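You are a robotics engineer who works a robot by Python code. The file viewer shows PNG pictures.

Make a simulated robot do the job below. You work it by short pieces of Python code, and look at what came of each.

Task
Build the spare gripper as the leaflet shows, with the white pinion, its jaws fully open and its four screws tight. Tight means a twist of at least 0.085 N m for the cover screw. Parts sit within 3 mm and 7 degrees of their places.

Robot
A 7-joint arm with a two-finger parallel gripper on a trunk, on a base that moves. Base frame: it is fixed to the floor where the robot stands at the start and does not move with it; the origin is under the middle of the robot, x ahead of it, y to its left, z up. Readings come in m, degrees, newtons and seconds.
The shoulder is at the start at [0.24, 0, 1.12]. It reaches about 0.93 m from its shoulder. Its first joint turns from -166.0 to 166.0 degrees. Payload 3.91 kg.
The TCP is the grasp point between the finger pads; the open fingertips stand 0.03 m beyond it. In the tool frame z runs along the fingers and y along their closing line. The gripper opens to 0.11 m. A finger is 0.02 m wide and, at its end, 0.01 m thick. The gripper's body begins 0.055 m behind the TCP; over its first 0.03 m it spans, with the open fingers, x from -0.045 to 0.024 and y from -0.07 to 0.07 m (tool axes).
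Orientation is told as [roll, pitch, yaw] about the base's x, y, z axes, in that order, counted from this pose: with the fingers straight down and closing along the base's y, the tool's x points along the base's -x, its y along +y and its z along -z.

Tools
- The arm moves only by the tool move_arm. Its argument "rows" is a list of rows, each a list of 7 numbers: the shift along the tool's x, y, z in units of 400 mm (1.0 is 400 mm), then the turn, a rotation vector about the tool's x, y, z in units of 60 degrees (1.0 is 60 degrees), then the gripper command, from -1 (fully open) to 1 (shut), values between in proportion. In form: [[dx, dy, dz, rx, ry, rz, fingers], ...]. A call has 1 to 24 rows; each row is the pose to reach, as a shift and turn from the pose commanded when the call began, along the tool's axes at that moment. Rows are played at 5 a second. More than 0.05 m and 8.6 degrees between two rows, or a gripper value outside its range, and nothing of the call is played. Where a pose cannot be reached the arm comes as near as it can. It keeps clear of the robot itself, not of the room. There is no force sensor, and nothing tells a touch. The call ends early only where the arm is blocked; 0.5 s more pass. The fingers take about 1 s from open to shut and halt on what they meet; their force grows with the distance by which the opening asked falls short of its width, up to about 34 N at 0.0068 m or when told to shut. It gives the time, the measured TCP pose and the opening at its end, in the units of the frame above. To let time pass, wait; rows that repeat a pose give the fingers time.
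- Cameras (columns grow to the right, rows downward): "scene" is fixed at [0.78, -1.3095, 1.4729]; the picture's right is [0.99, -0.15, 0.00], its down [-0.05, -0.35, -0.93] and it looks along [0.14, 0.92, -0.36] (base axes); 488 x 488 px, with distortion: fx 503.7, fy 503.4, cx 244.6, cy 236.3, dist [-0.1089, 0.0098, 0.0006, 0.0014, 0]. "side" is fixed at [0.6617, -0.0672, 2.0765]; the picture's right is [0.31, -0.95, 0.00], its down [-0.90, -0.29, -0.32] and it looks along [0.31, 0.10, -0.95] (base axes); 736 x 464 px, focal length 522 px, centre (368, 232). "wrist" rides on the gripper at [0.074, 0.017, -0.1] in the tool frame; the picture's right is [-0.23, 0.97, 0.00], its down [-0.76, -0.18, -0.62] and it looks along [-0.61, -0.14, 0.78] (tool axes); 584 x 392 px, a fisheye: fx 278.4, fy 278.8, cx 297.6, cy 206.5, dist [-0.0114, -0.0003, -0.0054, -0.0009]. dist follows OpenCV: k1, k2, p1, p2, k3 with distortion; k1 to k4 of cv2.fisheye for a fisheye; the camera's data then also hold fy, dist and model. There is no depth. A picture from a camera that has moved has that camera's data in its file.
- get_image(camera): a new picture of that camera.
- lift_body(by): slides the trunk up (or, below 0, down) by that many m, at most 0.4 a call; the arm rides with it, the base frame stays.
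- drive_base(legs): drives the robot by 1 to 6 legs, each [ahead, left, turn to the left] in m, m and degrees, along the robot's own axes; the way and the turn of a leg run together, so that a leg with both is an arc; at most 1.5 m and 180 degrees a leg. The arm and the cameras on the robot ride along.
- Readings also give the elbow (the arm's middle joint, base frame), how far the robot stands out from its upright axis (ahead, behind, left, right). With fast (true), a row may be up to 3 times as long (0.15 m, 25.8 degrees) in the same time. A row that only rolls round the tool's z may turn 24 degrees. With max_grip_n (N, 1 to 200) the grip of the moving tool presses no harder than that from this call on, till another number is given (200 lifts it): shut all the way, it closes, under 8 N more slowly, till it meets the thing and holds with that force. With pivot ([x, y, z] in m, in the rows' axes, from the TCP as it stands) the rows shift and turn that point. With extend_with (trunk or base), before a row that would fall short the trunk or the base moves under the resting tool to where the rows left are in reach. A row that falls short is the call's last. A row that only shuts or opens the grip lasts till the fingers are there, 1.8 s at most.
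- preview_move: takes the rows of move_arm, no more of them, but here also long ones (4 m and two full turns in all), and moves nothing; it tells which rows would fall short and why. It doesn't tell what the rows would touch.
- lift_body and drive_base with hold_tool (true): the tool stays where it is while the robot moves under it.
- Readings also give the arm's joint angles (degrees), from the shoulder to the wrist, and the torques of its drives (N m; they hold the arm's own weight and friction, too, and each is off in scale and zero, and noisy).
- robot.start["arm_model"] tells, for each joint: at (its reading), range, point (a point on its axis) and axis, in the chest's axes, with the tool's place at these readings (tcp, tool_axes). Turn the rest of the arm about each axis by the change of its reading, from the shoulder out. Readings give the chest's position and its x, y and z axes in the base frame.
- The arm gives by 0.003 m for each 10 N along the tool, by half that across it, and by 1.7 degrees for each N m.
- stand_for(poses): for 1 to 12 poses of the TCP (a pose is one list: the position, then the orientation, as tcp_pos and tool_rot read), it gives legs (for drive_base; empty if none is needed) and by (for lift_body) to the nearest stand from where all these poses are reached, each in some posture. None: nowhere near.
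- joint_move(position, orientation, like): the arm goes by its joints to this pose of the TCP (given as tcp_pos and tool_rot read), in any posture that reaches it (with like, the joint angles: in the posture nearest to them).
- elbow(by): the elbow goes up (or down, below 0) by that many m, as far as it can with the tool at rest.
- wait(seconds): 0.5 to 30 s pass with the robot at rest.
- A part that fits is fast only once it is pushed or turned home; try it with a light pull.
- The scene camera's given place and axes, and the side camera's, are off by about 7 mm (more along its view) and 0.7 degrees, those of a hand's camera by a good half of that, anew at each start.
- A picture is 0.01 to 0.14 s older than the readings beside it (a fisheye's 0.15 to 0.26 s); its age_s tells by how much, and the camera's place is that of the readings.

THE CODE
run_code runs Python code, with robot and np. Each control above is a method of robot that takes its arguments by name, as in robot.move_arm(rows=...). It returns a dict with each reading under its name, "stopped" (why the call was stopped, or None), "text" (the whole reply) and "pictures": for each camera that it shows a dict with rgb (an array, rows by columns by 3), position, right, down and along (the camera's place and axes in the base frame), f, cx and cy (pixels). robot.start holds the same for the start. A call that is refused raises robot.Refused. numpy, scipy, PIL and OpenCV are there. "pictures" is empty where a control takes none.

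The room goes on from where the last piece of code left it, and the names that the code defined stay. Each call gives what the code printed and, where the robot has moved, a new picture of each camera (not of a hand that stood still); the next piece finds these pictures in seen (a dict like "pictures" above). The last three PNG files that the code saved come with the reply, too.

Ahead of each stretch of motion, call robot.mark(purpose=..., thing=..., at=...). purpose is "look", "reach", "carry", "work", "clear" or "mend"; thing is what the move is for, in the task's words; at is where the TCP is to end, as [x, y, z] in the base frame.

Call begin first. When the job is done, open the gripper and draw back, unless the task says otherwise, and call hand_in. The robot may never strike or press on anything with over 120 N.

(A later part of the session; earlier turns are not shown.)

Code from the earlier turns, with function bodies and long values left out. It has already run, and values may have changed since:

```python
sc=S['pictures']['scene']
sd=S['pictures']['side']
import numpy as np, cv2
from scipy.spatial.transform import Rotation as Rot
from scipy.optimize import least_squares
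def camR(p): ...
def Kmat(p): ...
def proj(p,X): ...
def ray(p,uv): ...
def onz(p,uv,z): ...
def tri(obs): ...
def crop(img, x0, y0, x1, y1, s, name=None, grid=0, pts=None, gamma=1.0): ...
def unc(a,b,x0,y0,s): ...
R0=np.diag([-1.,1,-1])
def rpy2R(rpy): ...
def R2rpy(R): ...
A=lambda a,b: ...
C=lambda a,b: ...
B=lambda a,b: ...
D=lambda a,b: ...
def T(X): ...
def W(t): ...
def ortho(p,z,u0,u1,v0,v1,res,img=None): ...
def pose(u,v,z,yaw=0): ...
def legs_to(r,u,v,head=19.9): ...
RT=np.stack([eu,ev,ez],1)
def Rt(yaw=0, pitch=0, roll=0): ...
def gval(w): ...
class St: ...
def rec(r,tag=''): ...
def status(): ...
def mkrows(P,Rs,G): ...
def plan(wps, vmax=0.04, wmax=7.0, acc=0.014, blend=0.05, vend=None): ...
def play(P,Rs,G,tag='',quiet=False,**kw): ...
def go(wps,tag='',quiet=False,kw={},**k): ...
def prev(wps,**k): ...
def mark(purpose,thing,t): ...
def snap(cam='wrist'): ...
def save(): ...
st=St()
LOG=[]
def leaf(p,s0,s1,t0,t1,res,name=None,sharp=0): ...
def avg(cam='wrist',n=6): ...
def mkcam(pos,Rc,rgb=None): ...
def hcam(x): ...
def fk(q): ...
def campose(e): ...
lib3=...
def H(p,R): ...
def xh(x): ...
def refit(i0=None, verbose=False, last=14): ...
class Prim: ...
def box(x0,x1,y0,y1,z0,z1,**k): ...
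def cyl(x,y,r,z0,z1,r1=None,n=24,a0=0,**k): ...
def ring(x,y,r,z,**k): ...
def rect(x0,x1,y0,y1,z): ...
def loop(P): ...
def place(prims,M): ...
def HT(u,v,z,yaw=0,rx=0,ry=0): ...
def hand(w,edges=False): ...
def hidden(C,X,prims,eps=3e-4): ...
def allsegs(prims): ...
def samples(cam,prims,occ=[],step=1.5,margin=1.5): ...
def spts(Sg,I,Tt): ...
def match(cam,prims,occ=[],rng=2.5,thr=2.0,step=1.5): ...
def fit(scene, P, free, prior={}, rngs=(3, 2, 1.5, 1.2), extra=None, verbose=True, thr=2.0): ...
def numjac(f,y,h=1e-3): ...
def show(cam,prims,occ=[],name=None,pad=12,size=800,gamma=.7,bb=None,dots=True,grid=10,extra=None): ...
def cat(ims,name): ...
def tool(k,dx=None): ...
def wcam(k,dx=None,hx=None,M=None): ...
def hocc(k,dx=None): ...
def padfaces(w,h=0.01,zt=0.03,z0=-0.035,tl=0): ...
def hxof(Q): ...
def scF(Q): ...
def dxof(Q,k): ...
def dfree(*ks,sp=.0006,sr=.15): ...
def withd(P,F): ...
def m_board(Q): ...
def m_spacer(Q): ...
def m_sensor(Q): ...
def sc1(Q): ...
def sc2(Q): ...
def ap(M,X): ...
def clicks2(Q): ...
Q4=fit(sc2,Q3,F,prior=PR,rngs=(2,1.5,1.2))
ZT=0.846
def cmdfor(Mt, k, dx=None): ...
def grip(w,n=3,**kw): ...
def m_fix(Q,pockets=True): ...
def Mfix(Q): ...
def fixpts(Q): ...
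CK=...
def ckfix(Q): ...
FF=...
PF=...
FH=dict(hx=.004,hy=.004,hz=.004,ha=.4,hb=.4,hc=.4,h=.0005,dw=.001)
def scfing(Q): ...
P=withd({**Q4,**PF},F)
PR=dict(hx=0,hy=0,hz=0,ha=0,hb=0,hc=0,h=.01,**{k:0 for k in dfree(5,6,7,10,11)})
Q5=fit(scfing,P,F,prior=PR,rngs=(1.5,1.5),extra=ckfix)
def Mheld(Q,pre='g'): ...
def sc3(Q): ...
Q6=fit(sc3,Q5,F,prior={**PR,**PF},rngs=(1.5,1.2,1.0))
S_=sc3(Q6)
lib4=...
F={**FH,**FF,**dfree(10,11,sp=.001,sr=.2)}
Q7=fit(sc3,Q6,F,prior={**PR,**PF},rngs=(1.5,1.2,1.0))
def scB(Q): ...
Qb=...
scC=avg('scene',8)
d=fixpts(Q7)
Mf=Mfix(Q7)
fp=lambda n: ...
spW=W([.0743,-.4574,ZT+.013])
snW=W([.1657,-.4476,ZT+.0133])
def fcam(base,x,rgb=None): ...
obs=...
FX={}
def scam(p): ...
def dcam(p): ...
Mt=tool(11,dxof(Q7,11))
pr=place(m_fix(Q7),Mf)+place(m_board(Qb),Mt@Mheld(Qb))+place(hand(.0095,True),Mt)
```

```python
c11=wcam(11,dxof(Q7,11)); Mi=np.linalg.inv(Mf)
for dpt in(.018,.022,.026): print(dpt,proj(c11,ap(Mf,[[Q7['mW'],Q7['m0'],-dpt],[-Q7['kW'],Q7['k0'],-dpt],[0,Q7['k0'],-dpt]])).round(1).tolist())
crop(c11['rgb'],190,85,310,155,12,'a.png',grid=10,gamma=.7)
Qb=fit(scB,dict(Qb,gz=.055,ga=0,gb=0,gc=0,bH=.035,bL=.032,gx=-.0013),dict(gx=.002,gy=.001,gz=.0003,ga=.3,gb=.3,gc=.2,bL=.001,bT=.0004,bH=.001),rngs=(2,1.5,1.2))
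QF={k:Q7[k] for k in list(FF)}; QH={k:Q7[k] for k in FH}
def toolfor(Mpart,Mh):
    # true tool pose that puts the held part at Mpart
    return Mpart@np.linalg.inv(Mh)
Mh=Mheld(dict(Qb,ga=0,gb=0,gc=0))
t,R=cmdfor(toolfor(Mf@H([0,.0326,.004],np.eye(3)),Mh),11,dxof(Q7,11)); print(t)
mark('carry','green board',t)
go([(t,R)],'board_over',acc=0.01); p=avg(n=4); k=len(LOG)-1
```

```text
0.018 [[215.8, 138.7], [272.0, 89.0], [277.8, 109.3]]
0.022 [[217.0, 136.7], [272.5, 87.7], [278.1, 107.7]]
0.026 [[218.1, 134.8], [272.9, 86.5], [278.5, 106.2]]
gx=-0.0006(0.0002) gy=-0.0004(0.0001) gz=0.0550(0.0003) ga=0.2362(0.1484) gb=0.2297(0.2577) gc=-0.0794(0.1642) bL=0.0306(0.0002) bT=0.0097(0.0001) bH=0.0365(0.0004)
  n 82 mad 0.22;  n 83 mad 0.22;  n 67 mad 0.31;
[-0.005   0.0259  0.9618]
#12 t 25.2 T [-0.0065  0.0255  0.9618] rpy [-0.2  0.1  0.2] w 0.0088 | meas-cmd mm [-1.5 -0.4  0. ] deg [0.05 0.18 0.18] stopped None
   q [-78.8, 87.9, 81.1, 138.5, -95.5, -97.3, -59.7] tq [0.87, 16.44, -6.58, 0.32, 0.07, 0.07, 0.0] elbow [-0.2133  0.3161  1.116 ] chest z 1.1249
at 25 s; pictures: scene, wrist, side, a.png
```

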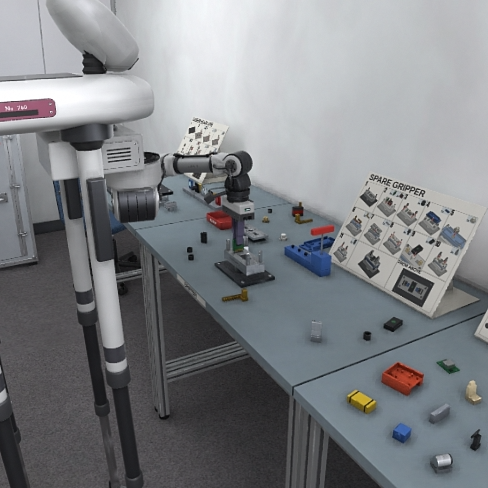

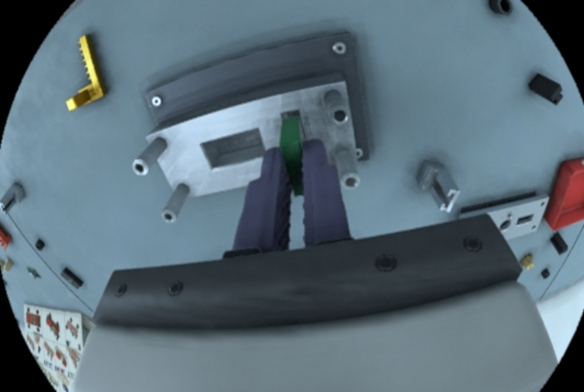

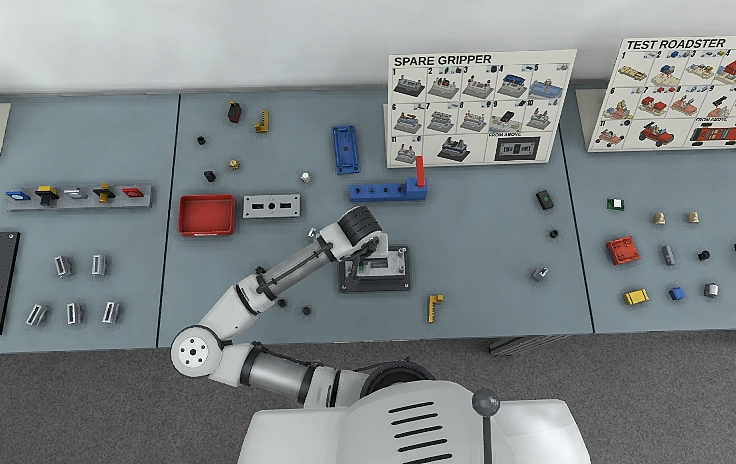

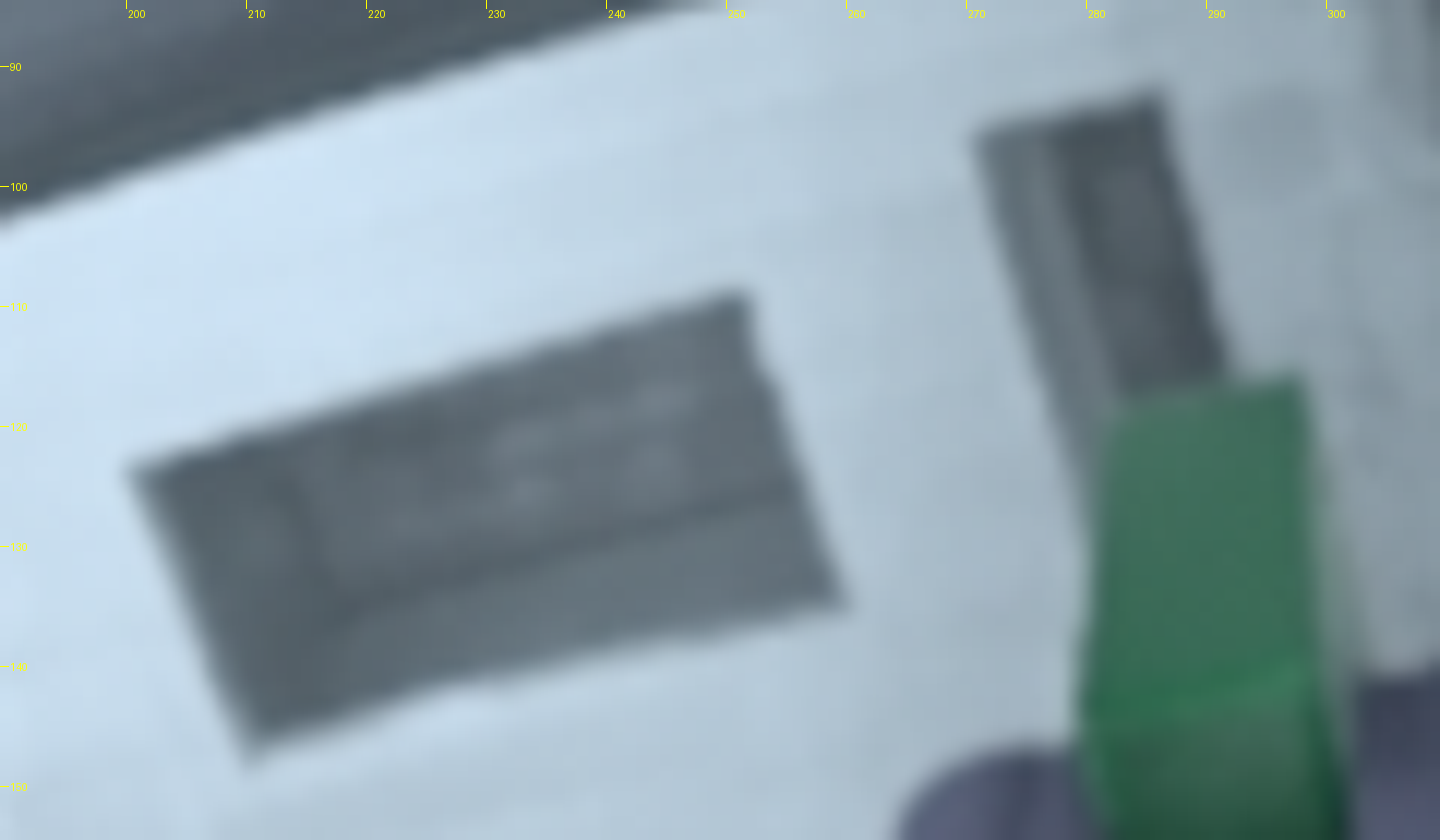

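```python
Mf=Mfix(QF)
def locate(k,prims,held=[],rngs=(4,3,2,1.5,1.2),dx0=None,sp=.0015,sr=.25,verbose=True):
    # true tool pose of view k from known things in the world
    F=dfree(k,sp=sp,sr=sr); P=withd({},F)
    if dx0 is not None: P.update(dict(zip(F,dx0)))
    f=lambda Q:[(wcam(k,dxof(Q,k)),prims,hocc(k,dxof(Q,k))+place(held,tool(k,dxof(Q,k))))]
    Q=fit(f,P,F,prior={n:0 for n in F},rngs=rngs,verbose=verbose); LOG[k]['dx']=dxof(Q,k); return dxof(Q,k),f(Q)[0]
def infix(M):
    X=np.linalg.inv(Mf)@M; return np.round(X[:3,3]*1000,2),np.round(Rot.from_matrix(X[:3,:3]).as_euler('xyz',degrees=True),2)
dx,s_=locate(k,place(m_fix(QF),Mf),place(m_board(Qb),Mh))
print(infix(tool(k,dx)@Mh))
scC=avg('scene',8); Mt=tool(k,dx); pr=place(m_fix(QF),Mf)+place(m_board(Qb),Mt@Mh)
cat([show(s_[0],pr,hocc(k,dx),bb=[255,85,335,165],size=900),show(scam(scC),pr,hocc(k,dx),bb=[215,220,265,280],size=900)],'a.png')
```

```text
dx12=0.0016(0.0001) dy12=0.0022(0.0001) dz12=0.0036(0.0001) ra12=0.1591(0.0650) rb12=0.3738(0.0686) rc12=-0.0636(0.0376)
  n 624 mad 0.20;
(array([-0.31, 33.18,  7.26]), array([-0.09,  0.29,  0.04]))
at 25 s; pictures: a.png
```

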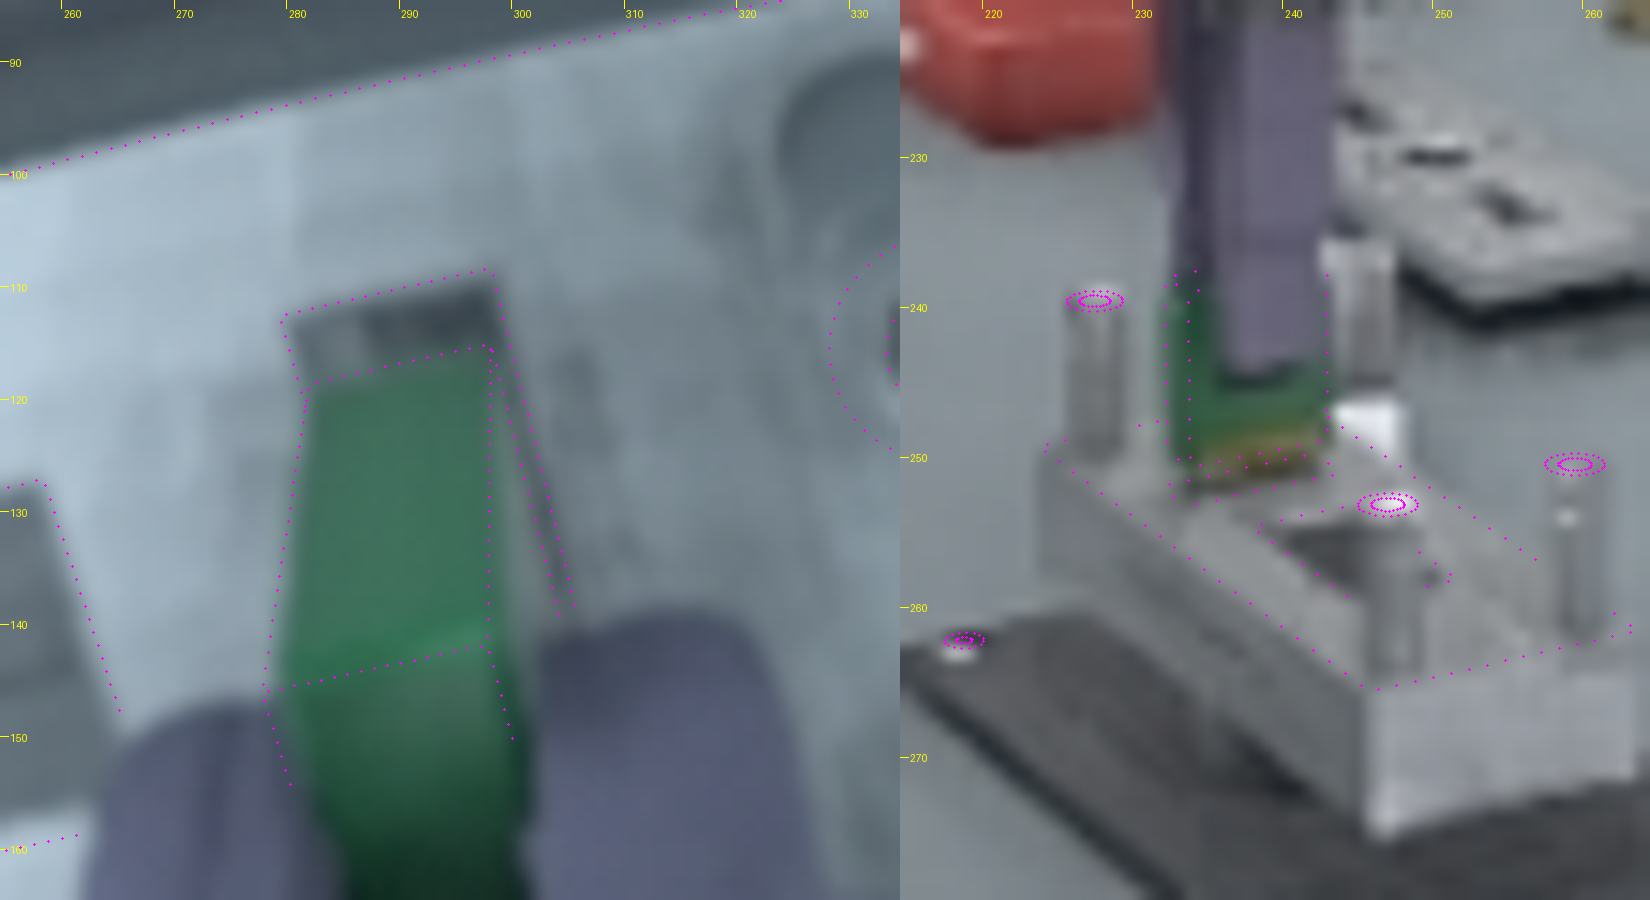

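```python
old=LOG[k]['pics']['wrist']; print(old['age_s'])
p1=robot.get_image(camera='wrist')['pictures']['wrist']; print(p1['age_s'],np.abs(p1['rgb']-old['rgb']).mean())
r=robot.wait(seconds=0.5); rec(r,'wait'); status(); p2=avg(n=4); print(p2['age_s'],np.abs(p2['rgb']-old['rgb']).mean())
k=len(LOG)-1
dx,s_=locate(k,place(m_fix(QF),Mf),place(m_board(Qb),Mh)); print(infix(tool(k,dx)@Mh))
show(*s_,bb=[115,20,385,230],size=1200,name='a.png')
for e in LOG[-4:]:
    p,R=fk(e['q']); cr=np.array(e['cax']).T; p=np.array(e['chest'])+cr@p; print(T(p),T(e['pm']),T(campose(e)[0]),T(e['pc']))
```

```text
0.231
0.231 3.0832405
#13 t 25.7 T [-0.0064  0.0255  0.962 ] rpy [-0.2  0.1  0.2] w 0.0088 | meas-cmd mm [-1.4 -0.4  0.2] deg [0.05 0.18 0.18] stopped None
   q [-78.8, 87.9, 81.0, 138.5, -95.5, -97.3, -59.7] tq [0.47, 17.53, -6.45, 0.16, 0.01, 0.11, 0.06] elbow [-0.2164  0.3149  1.1204] chest z 1.1248
0.21 6.6842704
dx13=0.0009(0.0001) dy13=0.0011(0.0001) dz13=0.0006(0.0001) ra13=0.1205(0.0618) rb13=0.2939(0.0662) rc13=-0.0375(0.0367)
  n 623 mad 0.12;
(array([-0.97, 32.06,  4.3 ]), array([-0.13,  0.21,  0.07]))
[-0.0009 -0.0442  1.0101] [ 0.     -0.0434  1.0105] [ 0.001  -0.0458  1.0097] [-0.0005 -0.0442  1.0098]
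[-0.0009  0.0349  0.9945] [-0.0013  0.0357  0.9943] [0.0002 0.0337 0.9934] [-0.0006  0.0338  0.9947]
[-0.0057  0.026   0.9621] [-0.0065  0.0255  0.9618] [-0.0046  0.0249  0.9616] [-0.005   0.0259  0.9618]
[-0.0054  0.0258  0.9626] [-0.0064  0.0255  0.962 ] [-0.0046  0.0249  0.9618] [-0.005   0.0259  0.9618]
at 26 s; pictures: scene, wrist, side, a.png
```

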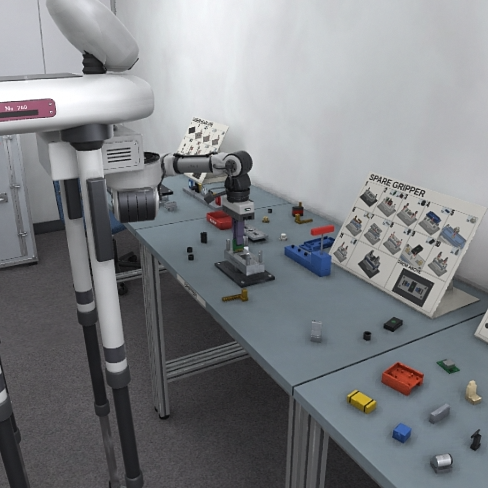

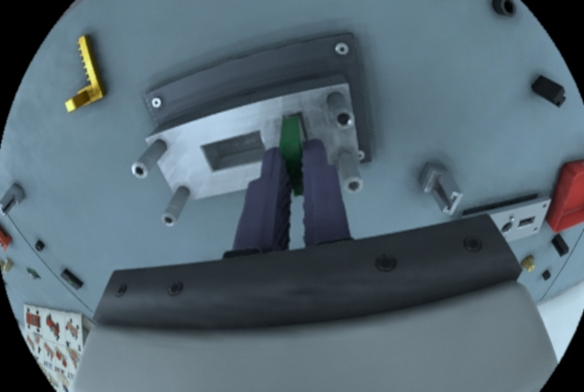

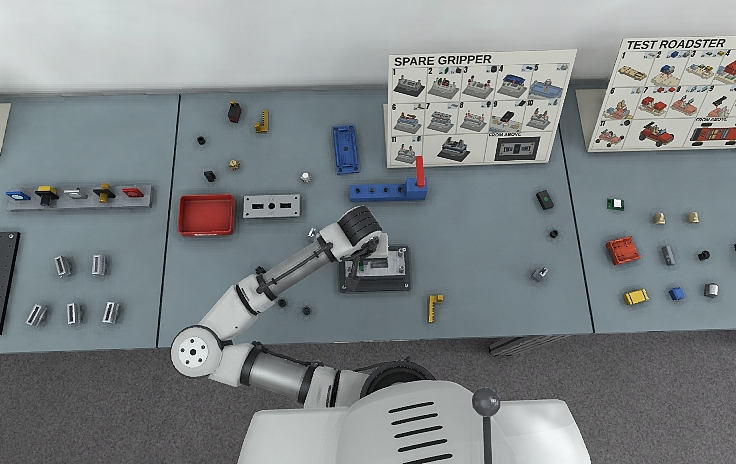

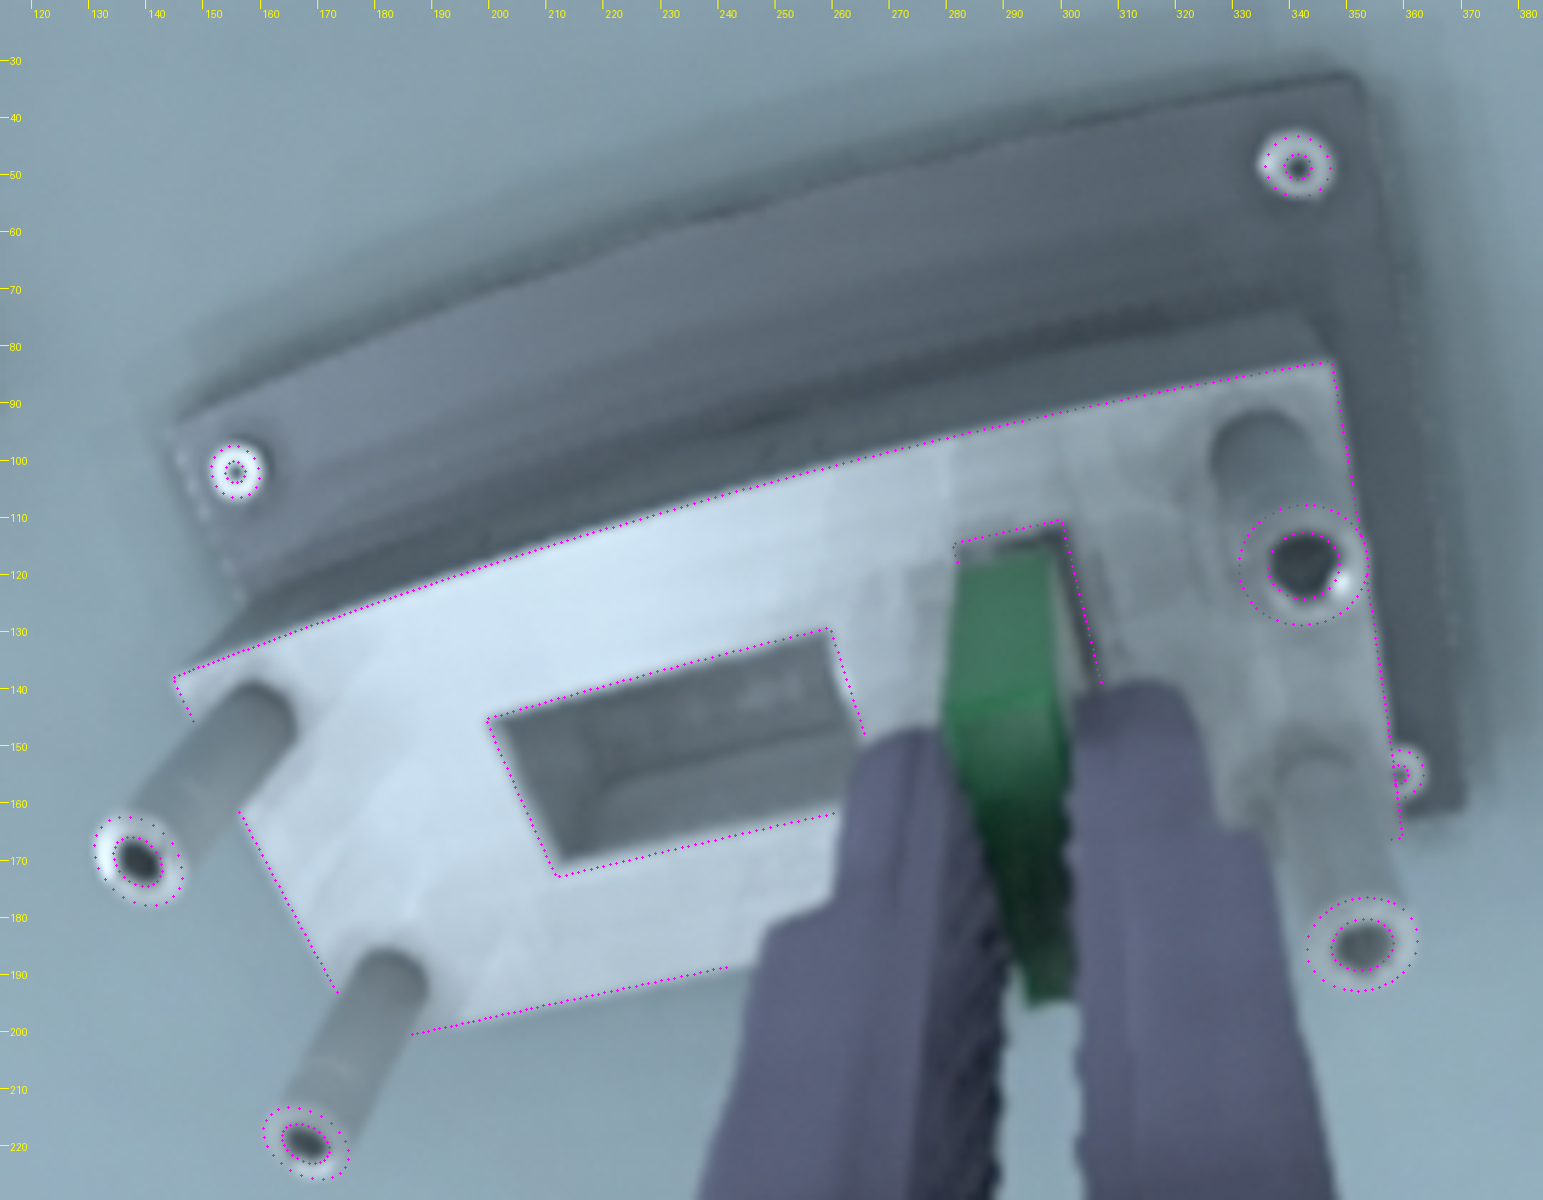

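```python
def look(n=4,tag='look'):
    r=robot.wait(seconds=0.5); rec(r,tag); avg(n=n); return len(LOG)-1
def fixcmd(k,dx,Mh,x,y,z,yaw=0): return cmdfor(toolfor(Mf@H([x,y,z],Rot.from_euler('z',yaw,degrees=True).as_matrix()),Mh),k,dx)
t1,R=fixcmd(k,dx,Mh,0,.0326,.002); t2,_=fixcmd(k,dx,Mh,0,.0326,-.0245)
mark('carry','green board',t2)
go([(t1,R),(t2,R)],'board_in',acc=0.003,vmax=0.008,blend=0.001); k=look(); status()
dx,s_=locate(k,place(m_fix(QF),Mf),place(m_board(Qb),Mh)); print(infix(tool(k,dx)@Mh))
pr=place(m_fix(QF),Mf)+place(m_board(Qb),tool(k,dx)@Mh)
show(s_[0],pr,hocc(k,dx),bb=[235,95,365,205],size=1000,name='a.png')
```

```text
#14 t 27.2 T [-0.0053  0.0272  0.9341] rpy [ 0.  -0.3  0.2] w 0.0088 | meas-cmd mm [-1.1  0.9  1.1] deg [ 0.12 -0.01  0.25] stopped None
   q [-79.2, 85.9, 85.8, 139.0, -90.2, -95.8, -59.5] tq [1.59, 15.27, -5.79, 0.57, 0.39, 0.58, 0.07] elbow [-0.2185  0.3175  1.1011] chest z 1.1249
#15 t 27.7 T [-0.0053  0.0272  0.9341] rpy [-0.1 -0.2  0.1] w 0.0088 | meas-cmd mm [-1.1  0.9  1.1] deg [0.02 0.09 0.15] stopped None
   q [-79.2, 85.9, 85.8, 139.0, -90.2, -95.8, -59.4] tq [1.21, 16.16, -6.07, 1.04, 0.31, 0.7, 0.0] elbow [-0.2185  0.3151  1.1021] chest z 1.1249
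dx15=0.0012(0.0000) dy15=0.0011(0.0000) dz15=0.0007(0.0001) ra15=0.1727(0.0535) rb15=0.3012(0.0596) rc15=0.0042(0.0338)
  n 649 mad 0.20;
(array([  0.34,  32.69, -24.41]), array([0.05, 0.01, 0.04]))
at 28 s; pictures: scene, wrist, side, a.png
```

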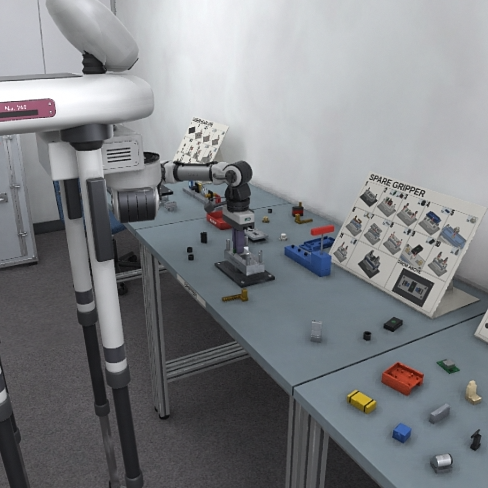

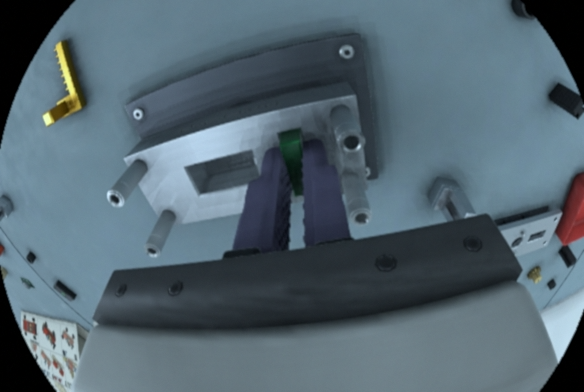

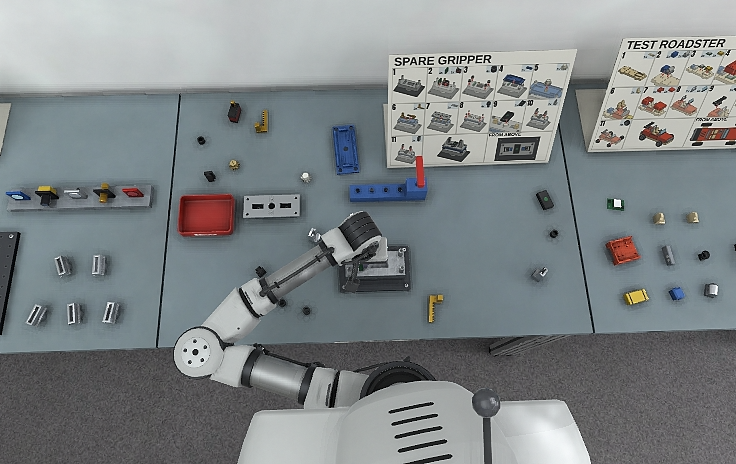

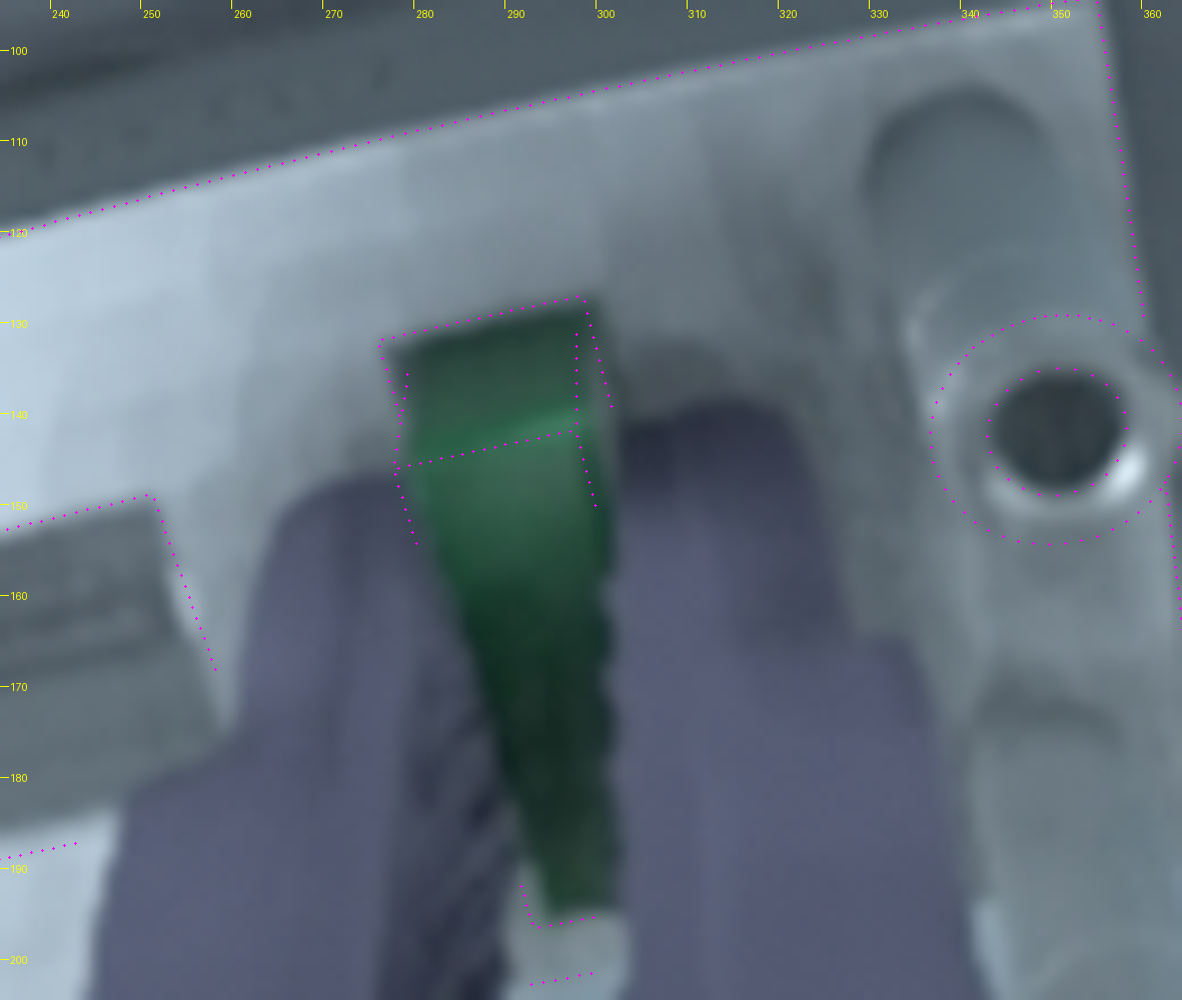

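```python
t0=T(st.p); mark('clear','green board',t0+[0,0,0.07])
grip(0.02,1,quiet=True)
go([(t0+[0,0,0.045],None),(t0+[0.02,0.03,0.075],Rt(0))],'board_out',acc=0.012,blend=0.02); k=look()
brd=lambda Q:place(m_board(Q),Mf@H([Q['bx'],Q['by'],Q['bz']],np.eye(3)))
dx,s_=locate(k,place(m_fix(QF,False),Mf))
Qx=fit(lambda Q:[(s_[0],brd(Q),place(m_fix(QF,False),Mf)+hocc(k,dx))],dict(Qb,bx=0,by=.0326,bz=-.025,bH=.036,bL=.032,bT=.01),dict(bx=.0006,by=.0005,bz=.003,bL=.001))
show(s_[0],place(m_fix(QF),Mf)+brd(Qx),hocc(k,dx),bb=[130,30,330,180],size=1100,name='a.png')
```

```text
#17 t 30.2 T [0.0154 0.0586 1.0099] rpy [-0.1 -0.2  0.1] w 0.0199 | meas-cmd mm [-0.4  2.2  1.9] deg [-0.1 -0.2  0.1] stopped None
   q [-80.7, 92.7, 77.0, 132.7, -100.7, -97.5, -52.7] tq [0.74, 17.27, -6.55, 0.21, 0.13, 0.11, -0.06] elbow [-0.2267  0.3175  1.1598] chest z 1.1351
dx18=0.0018(0.0001) dy18=0.0016(0.0001) dz18=0.0013(0.0002) ra18=0.1284(0.0659) rb18=-0.0351(0.0716) rc18=-0.0258(0.0371)
  n 541 mad 0.10;
bx=0.0003(0.0003) by=0.0329(0.0003) bz=-0.0250(0.0013) bL=0.0321(0.0004)
  n 50 mad 0.23;
at 31 s; pictures: scene, wrist, side, a.png
```

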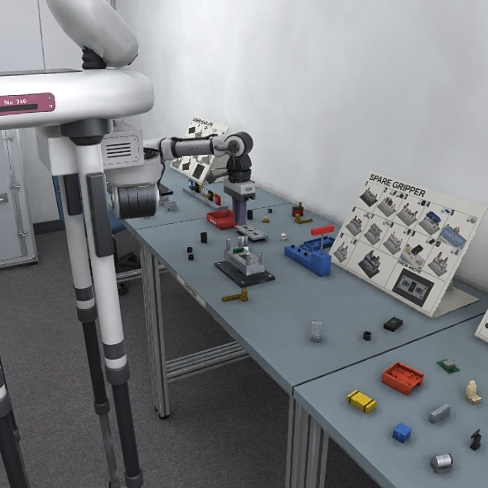

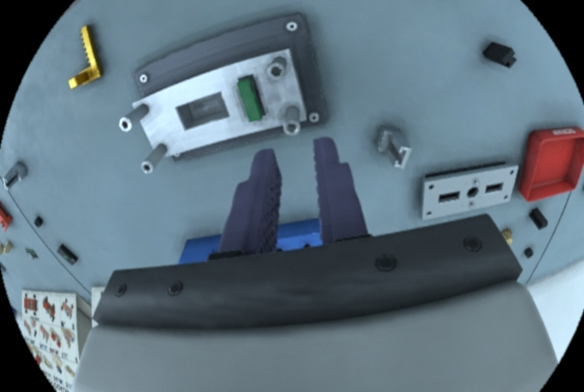

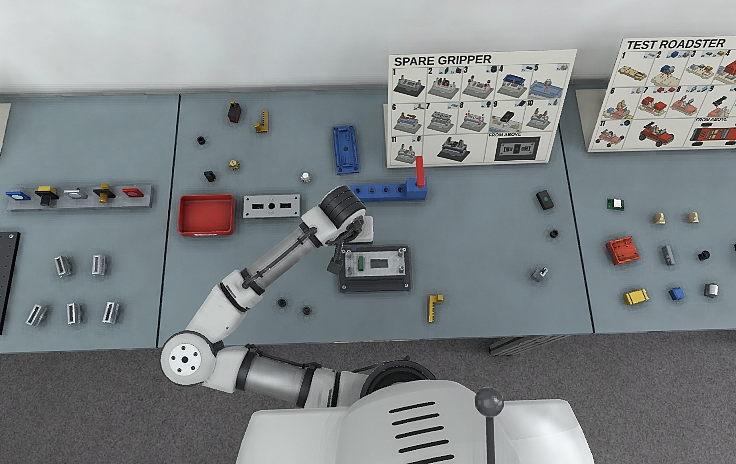

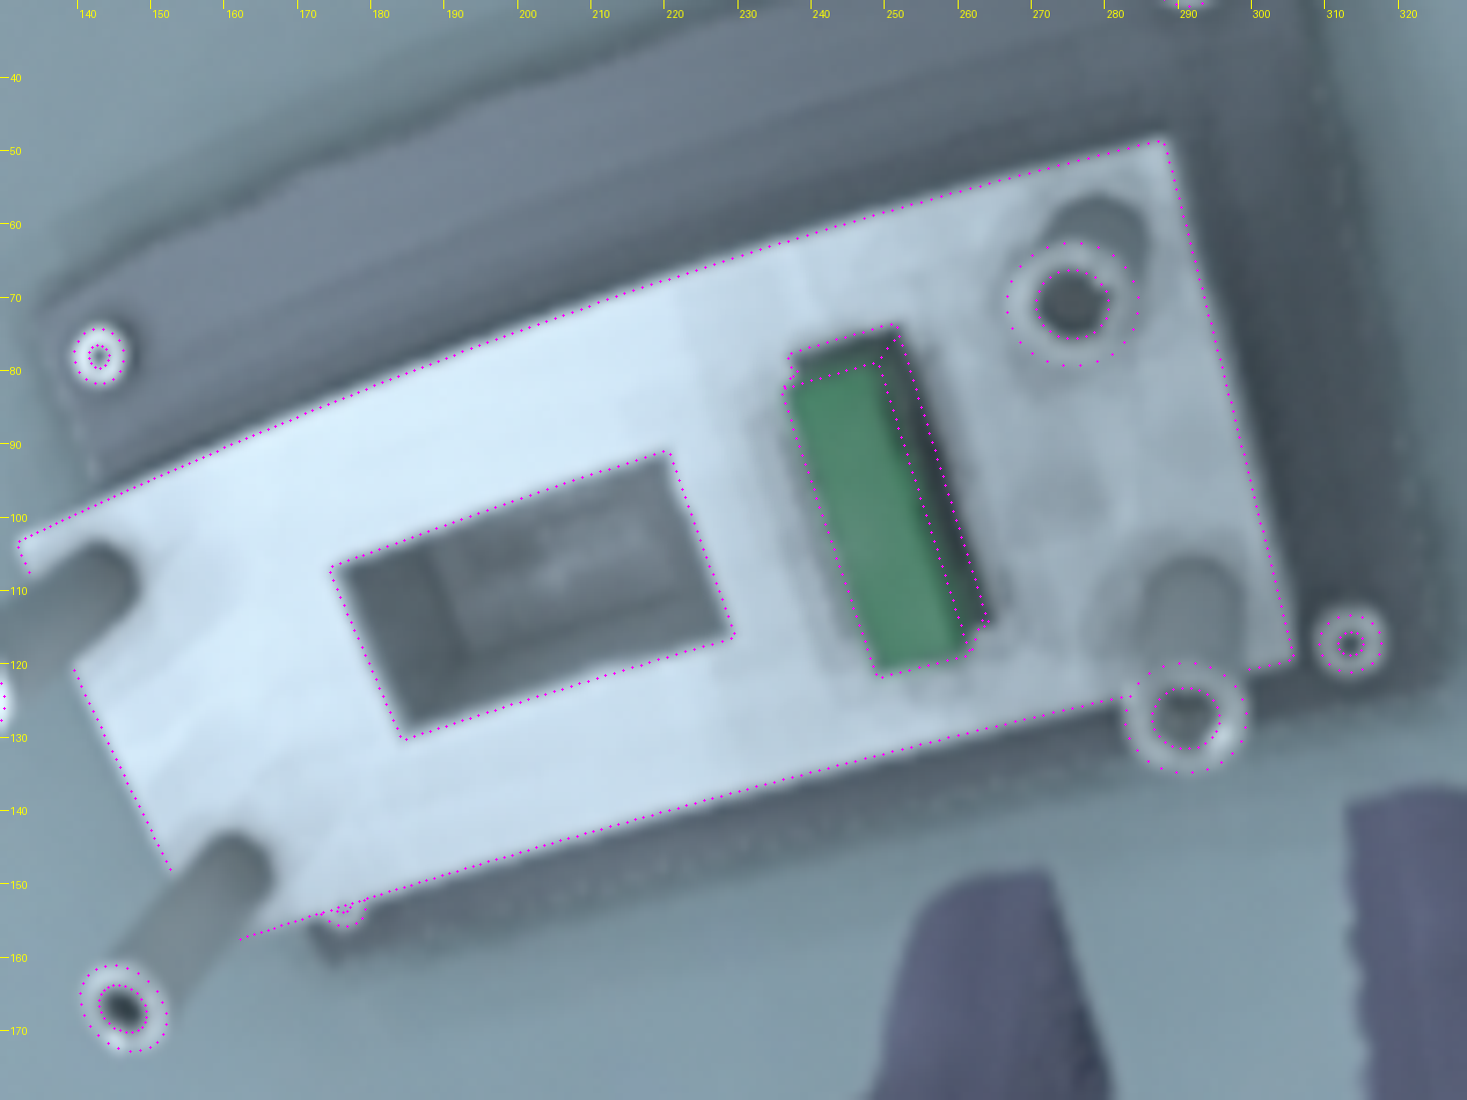

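```python
def drive(u,v,head=19.9):
    r0=st.r; c0=H(np.array(r0['chest position']),np.array(r0['chest axes']).T); b0=r0['robot x, y, heading']
    L=legs_to(r0,u,v,head); L[0][2]=L[0][2] if abs(L[0][2])>1.5 else 0.
    r=robot.drive_base(legs=L); b1=r['robot x, y, heading']
    h0=np.degrees(np.arctan2(*np.array(r0['chest axes'][0])[[1,0]])); h1=np.degrees(np.arctan2(*np.array(r['chest axes'][0])[[1,0]]))
    Bm=lambda b,h:H([b[0],b[1],0],Rot.from_euler('z',h,degrees=True).as_matrix())
    M=Bm(b1,h1)@np.linalg.inv(Bm(b0,h0))@H(st.p,st.R); st.p=M[:3,3].copy(); st.R=M[:3,:3].copy()
    st.i0=len(LOG); rec(r,'drive'); status(); print('base',T([b1[0],b1[1],0]),b1[2],h1); return r
sd0=dcam(sd); sc0=scam(sc)
cat([crop(sd['rgb'],220,95,280,140,16,grid=5,gamma=.7),crop(sc['rgb'],283,195,323,230,20,grid=5,gamma=.7)],'a.png')
save()
mark('reach','motor',T(st.p)+[0.03,0.36,0])
r=drive(-0.53,0.33)
```

```text
#19 t 34.2 T [0.0511 0.4188 1.0099] rpy [ 0.1 -0.3 -0.1] w 0.0199 | meas-cmd mm [-4.7 -2.1  1.9] deg [ 0.1  -0.3   0.25] stopped None
   q [-80.7, 92.7, 76.9, 132.8, -100.7, -97.5, -52.8] tq [1.31, 18.11, -6.47, 0.04, 0.14, 0.05, -0.02] elbow [-0.1929  0.6821  1.1585] chest z 1.1356
base [-0.5234  0.3358  0.    ] 20.4 19.98065894661
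at 34 s; pictures: scene, wrist, side, a.png
```

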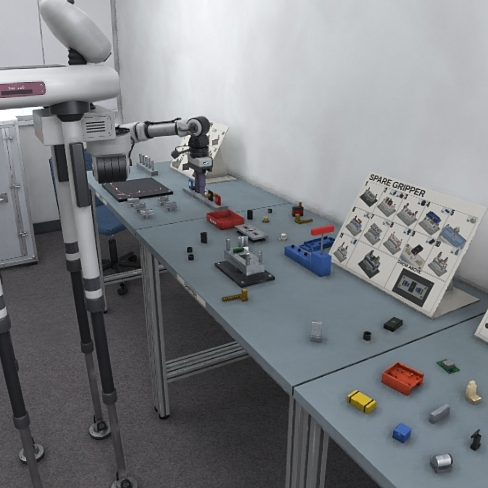

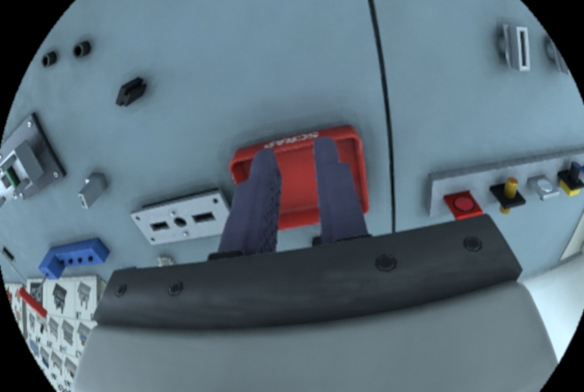

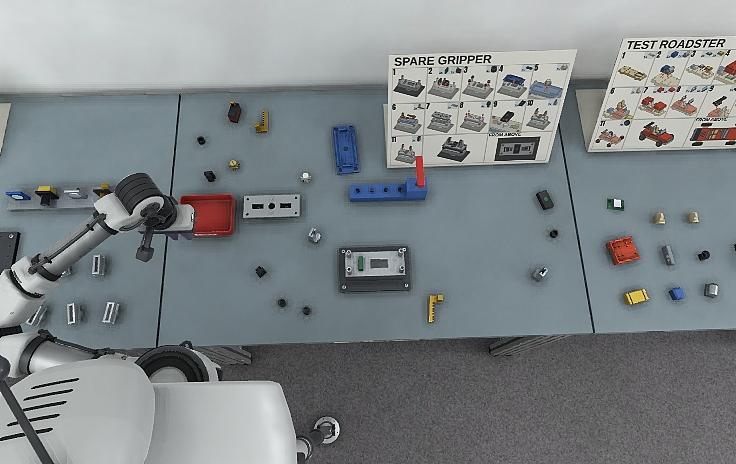

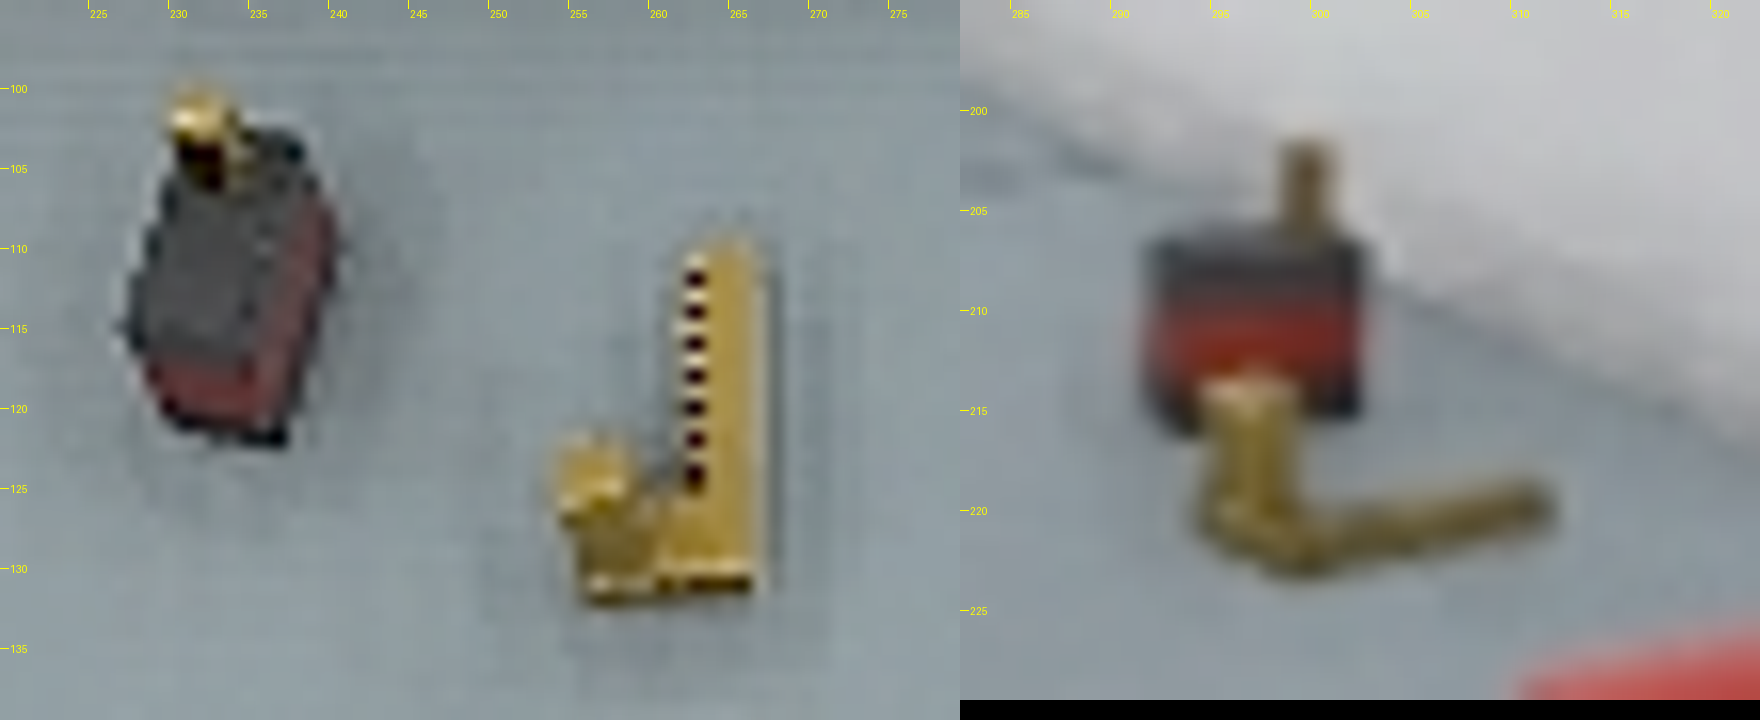

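```python
def fkw(e):
    p,R=fk(e['q']); cr=np.array(e['cax']).T; return np.array(e['chest'])+cr@p,cr@R
lib3=lib3.replace("ms=[(e['pm'],e['Rm'])]+","ms=[(e['pm'],e['Rm']),fkw(e)]+"); open('lib3.py','w').write(lib3); exec(lib3)
k=look(); refit(verbose=True)
ZT=0.848
P_=T(onz(sd0,np.array([(227.2,116.3),(234.6,118),(237.8,103),(230.6,101.7)]),ZT+.034)); print(P_,P_.mean(0),np.degrees(np.arctan2(*(P_[2]+P_[3]-P_[0]-P_[1])[[1,0]])))
X,er=tri([(sd0,(232,101.7)),(sc0,(299.9,201.8))]); print('shaft top',T(X),er)
mc=P_.mean(0)
def tipcmd(tip,R): return np.array(tip)-RT.T@R[:,2]*0.03
R=Rt(-11,10); t=tipcmd([mc[0],mc[1],ZT+.034+.035],R); print(t)
prev([([0.30,0.40,1.0],Rt(0,5),0.04),(t,R),(t-[0,0,.045],R)])
```

```text
[[ 1.4   0.59  0.09  0.06  0.02  0.1 ]
 [ 0.61 -0.54  0.79  0.   -0.04 -0.04]
 [-1.4   0.89 -0.41  0.06  0.02  0.1 ]
 [-1.1  -0.28 -0.15 -0.03 -0.04 -0.03]
 [ 0.5  -0.66 -0.31 -0.09  0.05 -0.12]]
shift [-5.0705 -4.1116  1.8527] [ 0.1325 -0.27    0.1513]
[[0.4135 0.364  0.882 ]
 [0.4078 0.3444 0.882 ]
 [0.453  0.3382 0.882 ]
 [0.4575 0.3574 0.882 ]] [0.4329 0.351  0.882 ] -8.233715886332096
shaft top [0.4399 0.3472 0.907 ] [array([-0.14,  0.37]), array([ 0.24, -0.11])]
[0.4278 0.352  0.9465]
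13 rows; every row is in reach
at 35 s; pictures: scene, wrist, side
```

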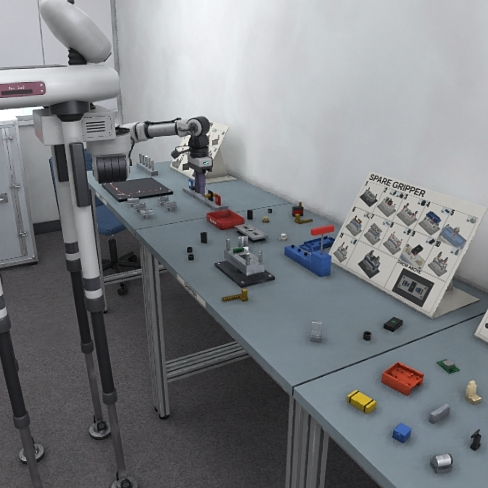

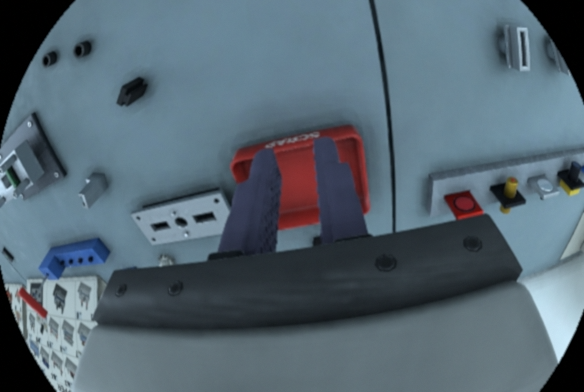

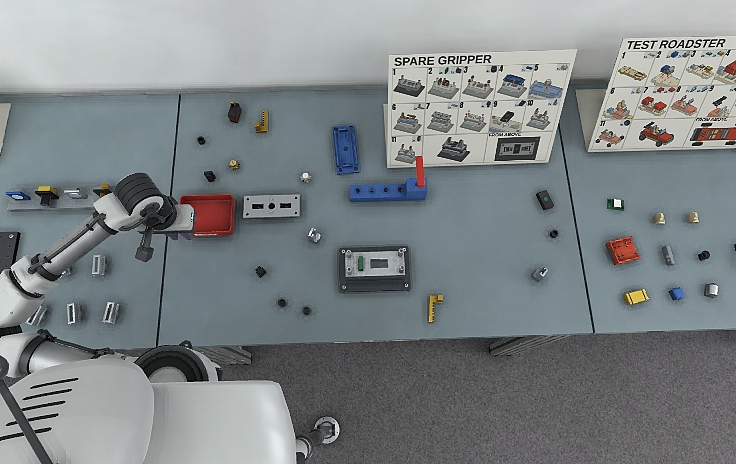

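```python
R=Rt(-8,7); t=tipcmd([mc[0],mc[1],ZT+.034+.032],R)
mark('reach','motor',t)
go([([0.33,0.415,0.975],Rt(-3,6),0.04)],'motor_far'); ka=look()
go([(t,R)],'motor_hover'); kb=look(); refit(verbose=True)
crop(LOG[ka]['pics']['wrist']['rgb'],110,0,430,240,5,'a.png',grid=20,gamma=.7); crop(LOG[kb]['pics']['wrist']['rgb'],110,0,430,240,5,'b.png',grid=20,gamma=.7)
```

```text
#21 t 37.4 T [0.3309 0.4142 0.9752] rpy [ 0.1 -5.8 -2.8] w 0.04 | meas-cmd mm [ 0.9 -0.8  0.2] deg [0.11 0.19 0.21] stopped None
   q [-46.8, 89.5, 84.2, 78.5, -85.5, -90.5, -28.6] tq [1.12, 26.81, -8.0, 1.01, 0.06, 0.19, 0.01] elbow [-0.0117  0.5705  1.1454] chest z 1.144
#23 t 39.4 T [0.4282 0.3487 0.9427] rpy [ 0.2 -7.  -7.8] w 0.04 | meas-cmd mm [-1.2 -2.8 -1.1] deg [ 0.2  -0.03  0.22] stopped None
   q [-24.6, 87.4, 83.6, 46.5, -82.0, -86.0, -13.7] tq [0.15, 32.4, -5.93, 1.6, 0.15, 0.32, -0.09] elbow [0.0581 0.4505 1.1347] chest z 1.144
[[ 0.55  1.84  0.36  0.02 -0.06  0.05]
 [-0.24  0.71  1.06 -0.04 -0.12 -0.09]
 [-2.25  2.14 -0.14  0.02 -0.06  0.05]
 [-1.95  0.98  0.12 -0.08 -0.12 -0.08]
 [-0.34  0.6  -0.04 -0.14 -0.03 -0.17]
 [ 0.44  0.55  0.76 -0.01  0.14  0.16]
 [ 0.68  0.52  0.04 -0.04  0.11  0.2 ]
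 [ 0.44  0.65  0.66 -0.01  0.14  0.26]
 [ 0.68  0.52  0.04 -0.04  0.11  0.2 ]
 [ 2.19 -0.79  0.78 -0.11  0.16  0.22]
 [-0.82 -2.19 -0.34  0.15 -0.04  0.17]
 [-0.39 -1.54 -0.94  0.01 -0.11  0.12]
 [ 0.38 -0.79 -0.94  0.27 -0.11  0.19]
 [-0.02 -1.1  -0.89  0.11 -0.22  0.12]
 [ 0.64 -2.09 -0.51  0.14 -0.12  0.14]]
shift [ 0.6985 -0.8679 -0.732 ] [0.0447 0.0773 0.0502]
at 40 s; pictures: scene, wrist, side, a.png, b.png
```

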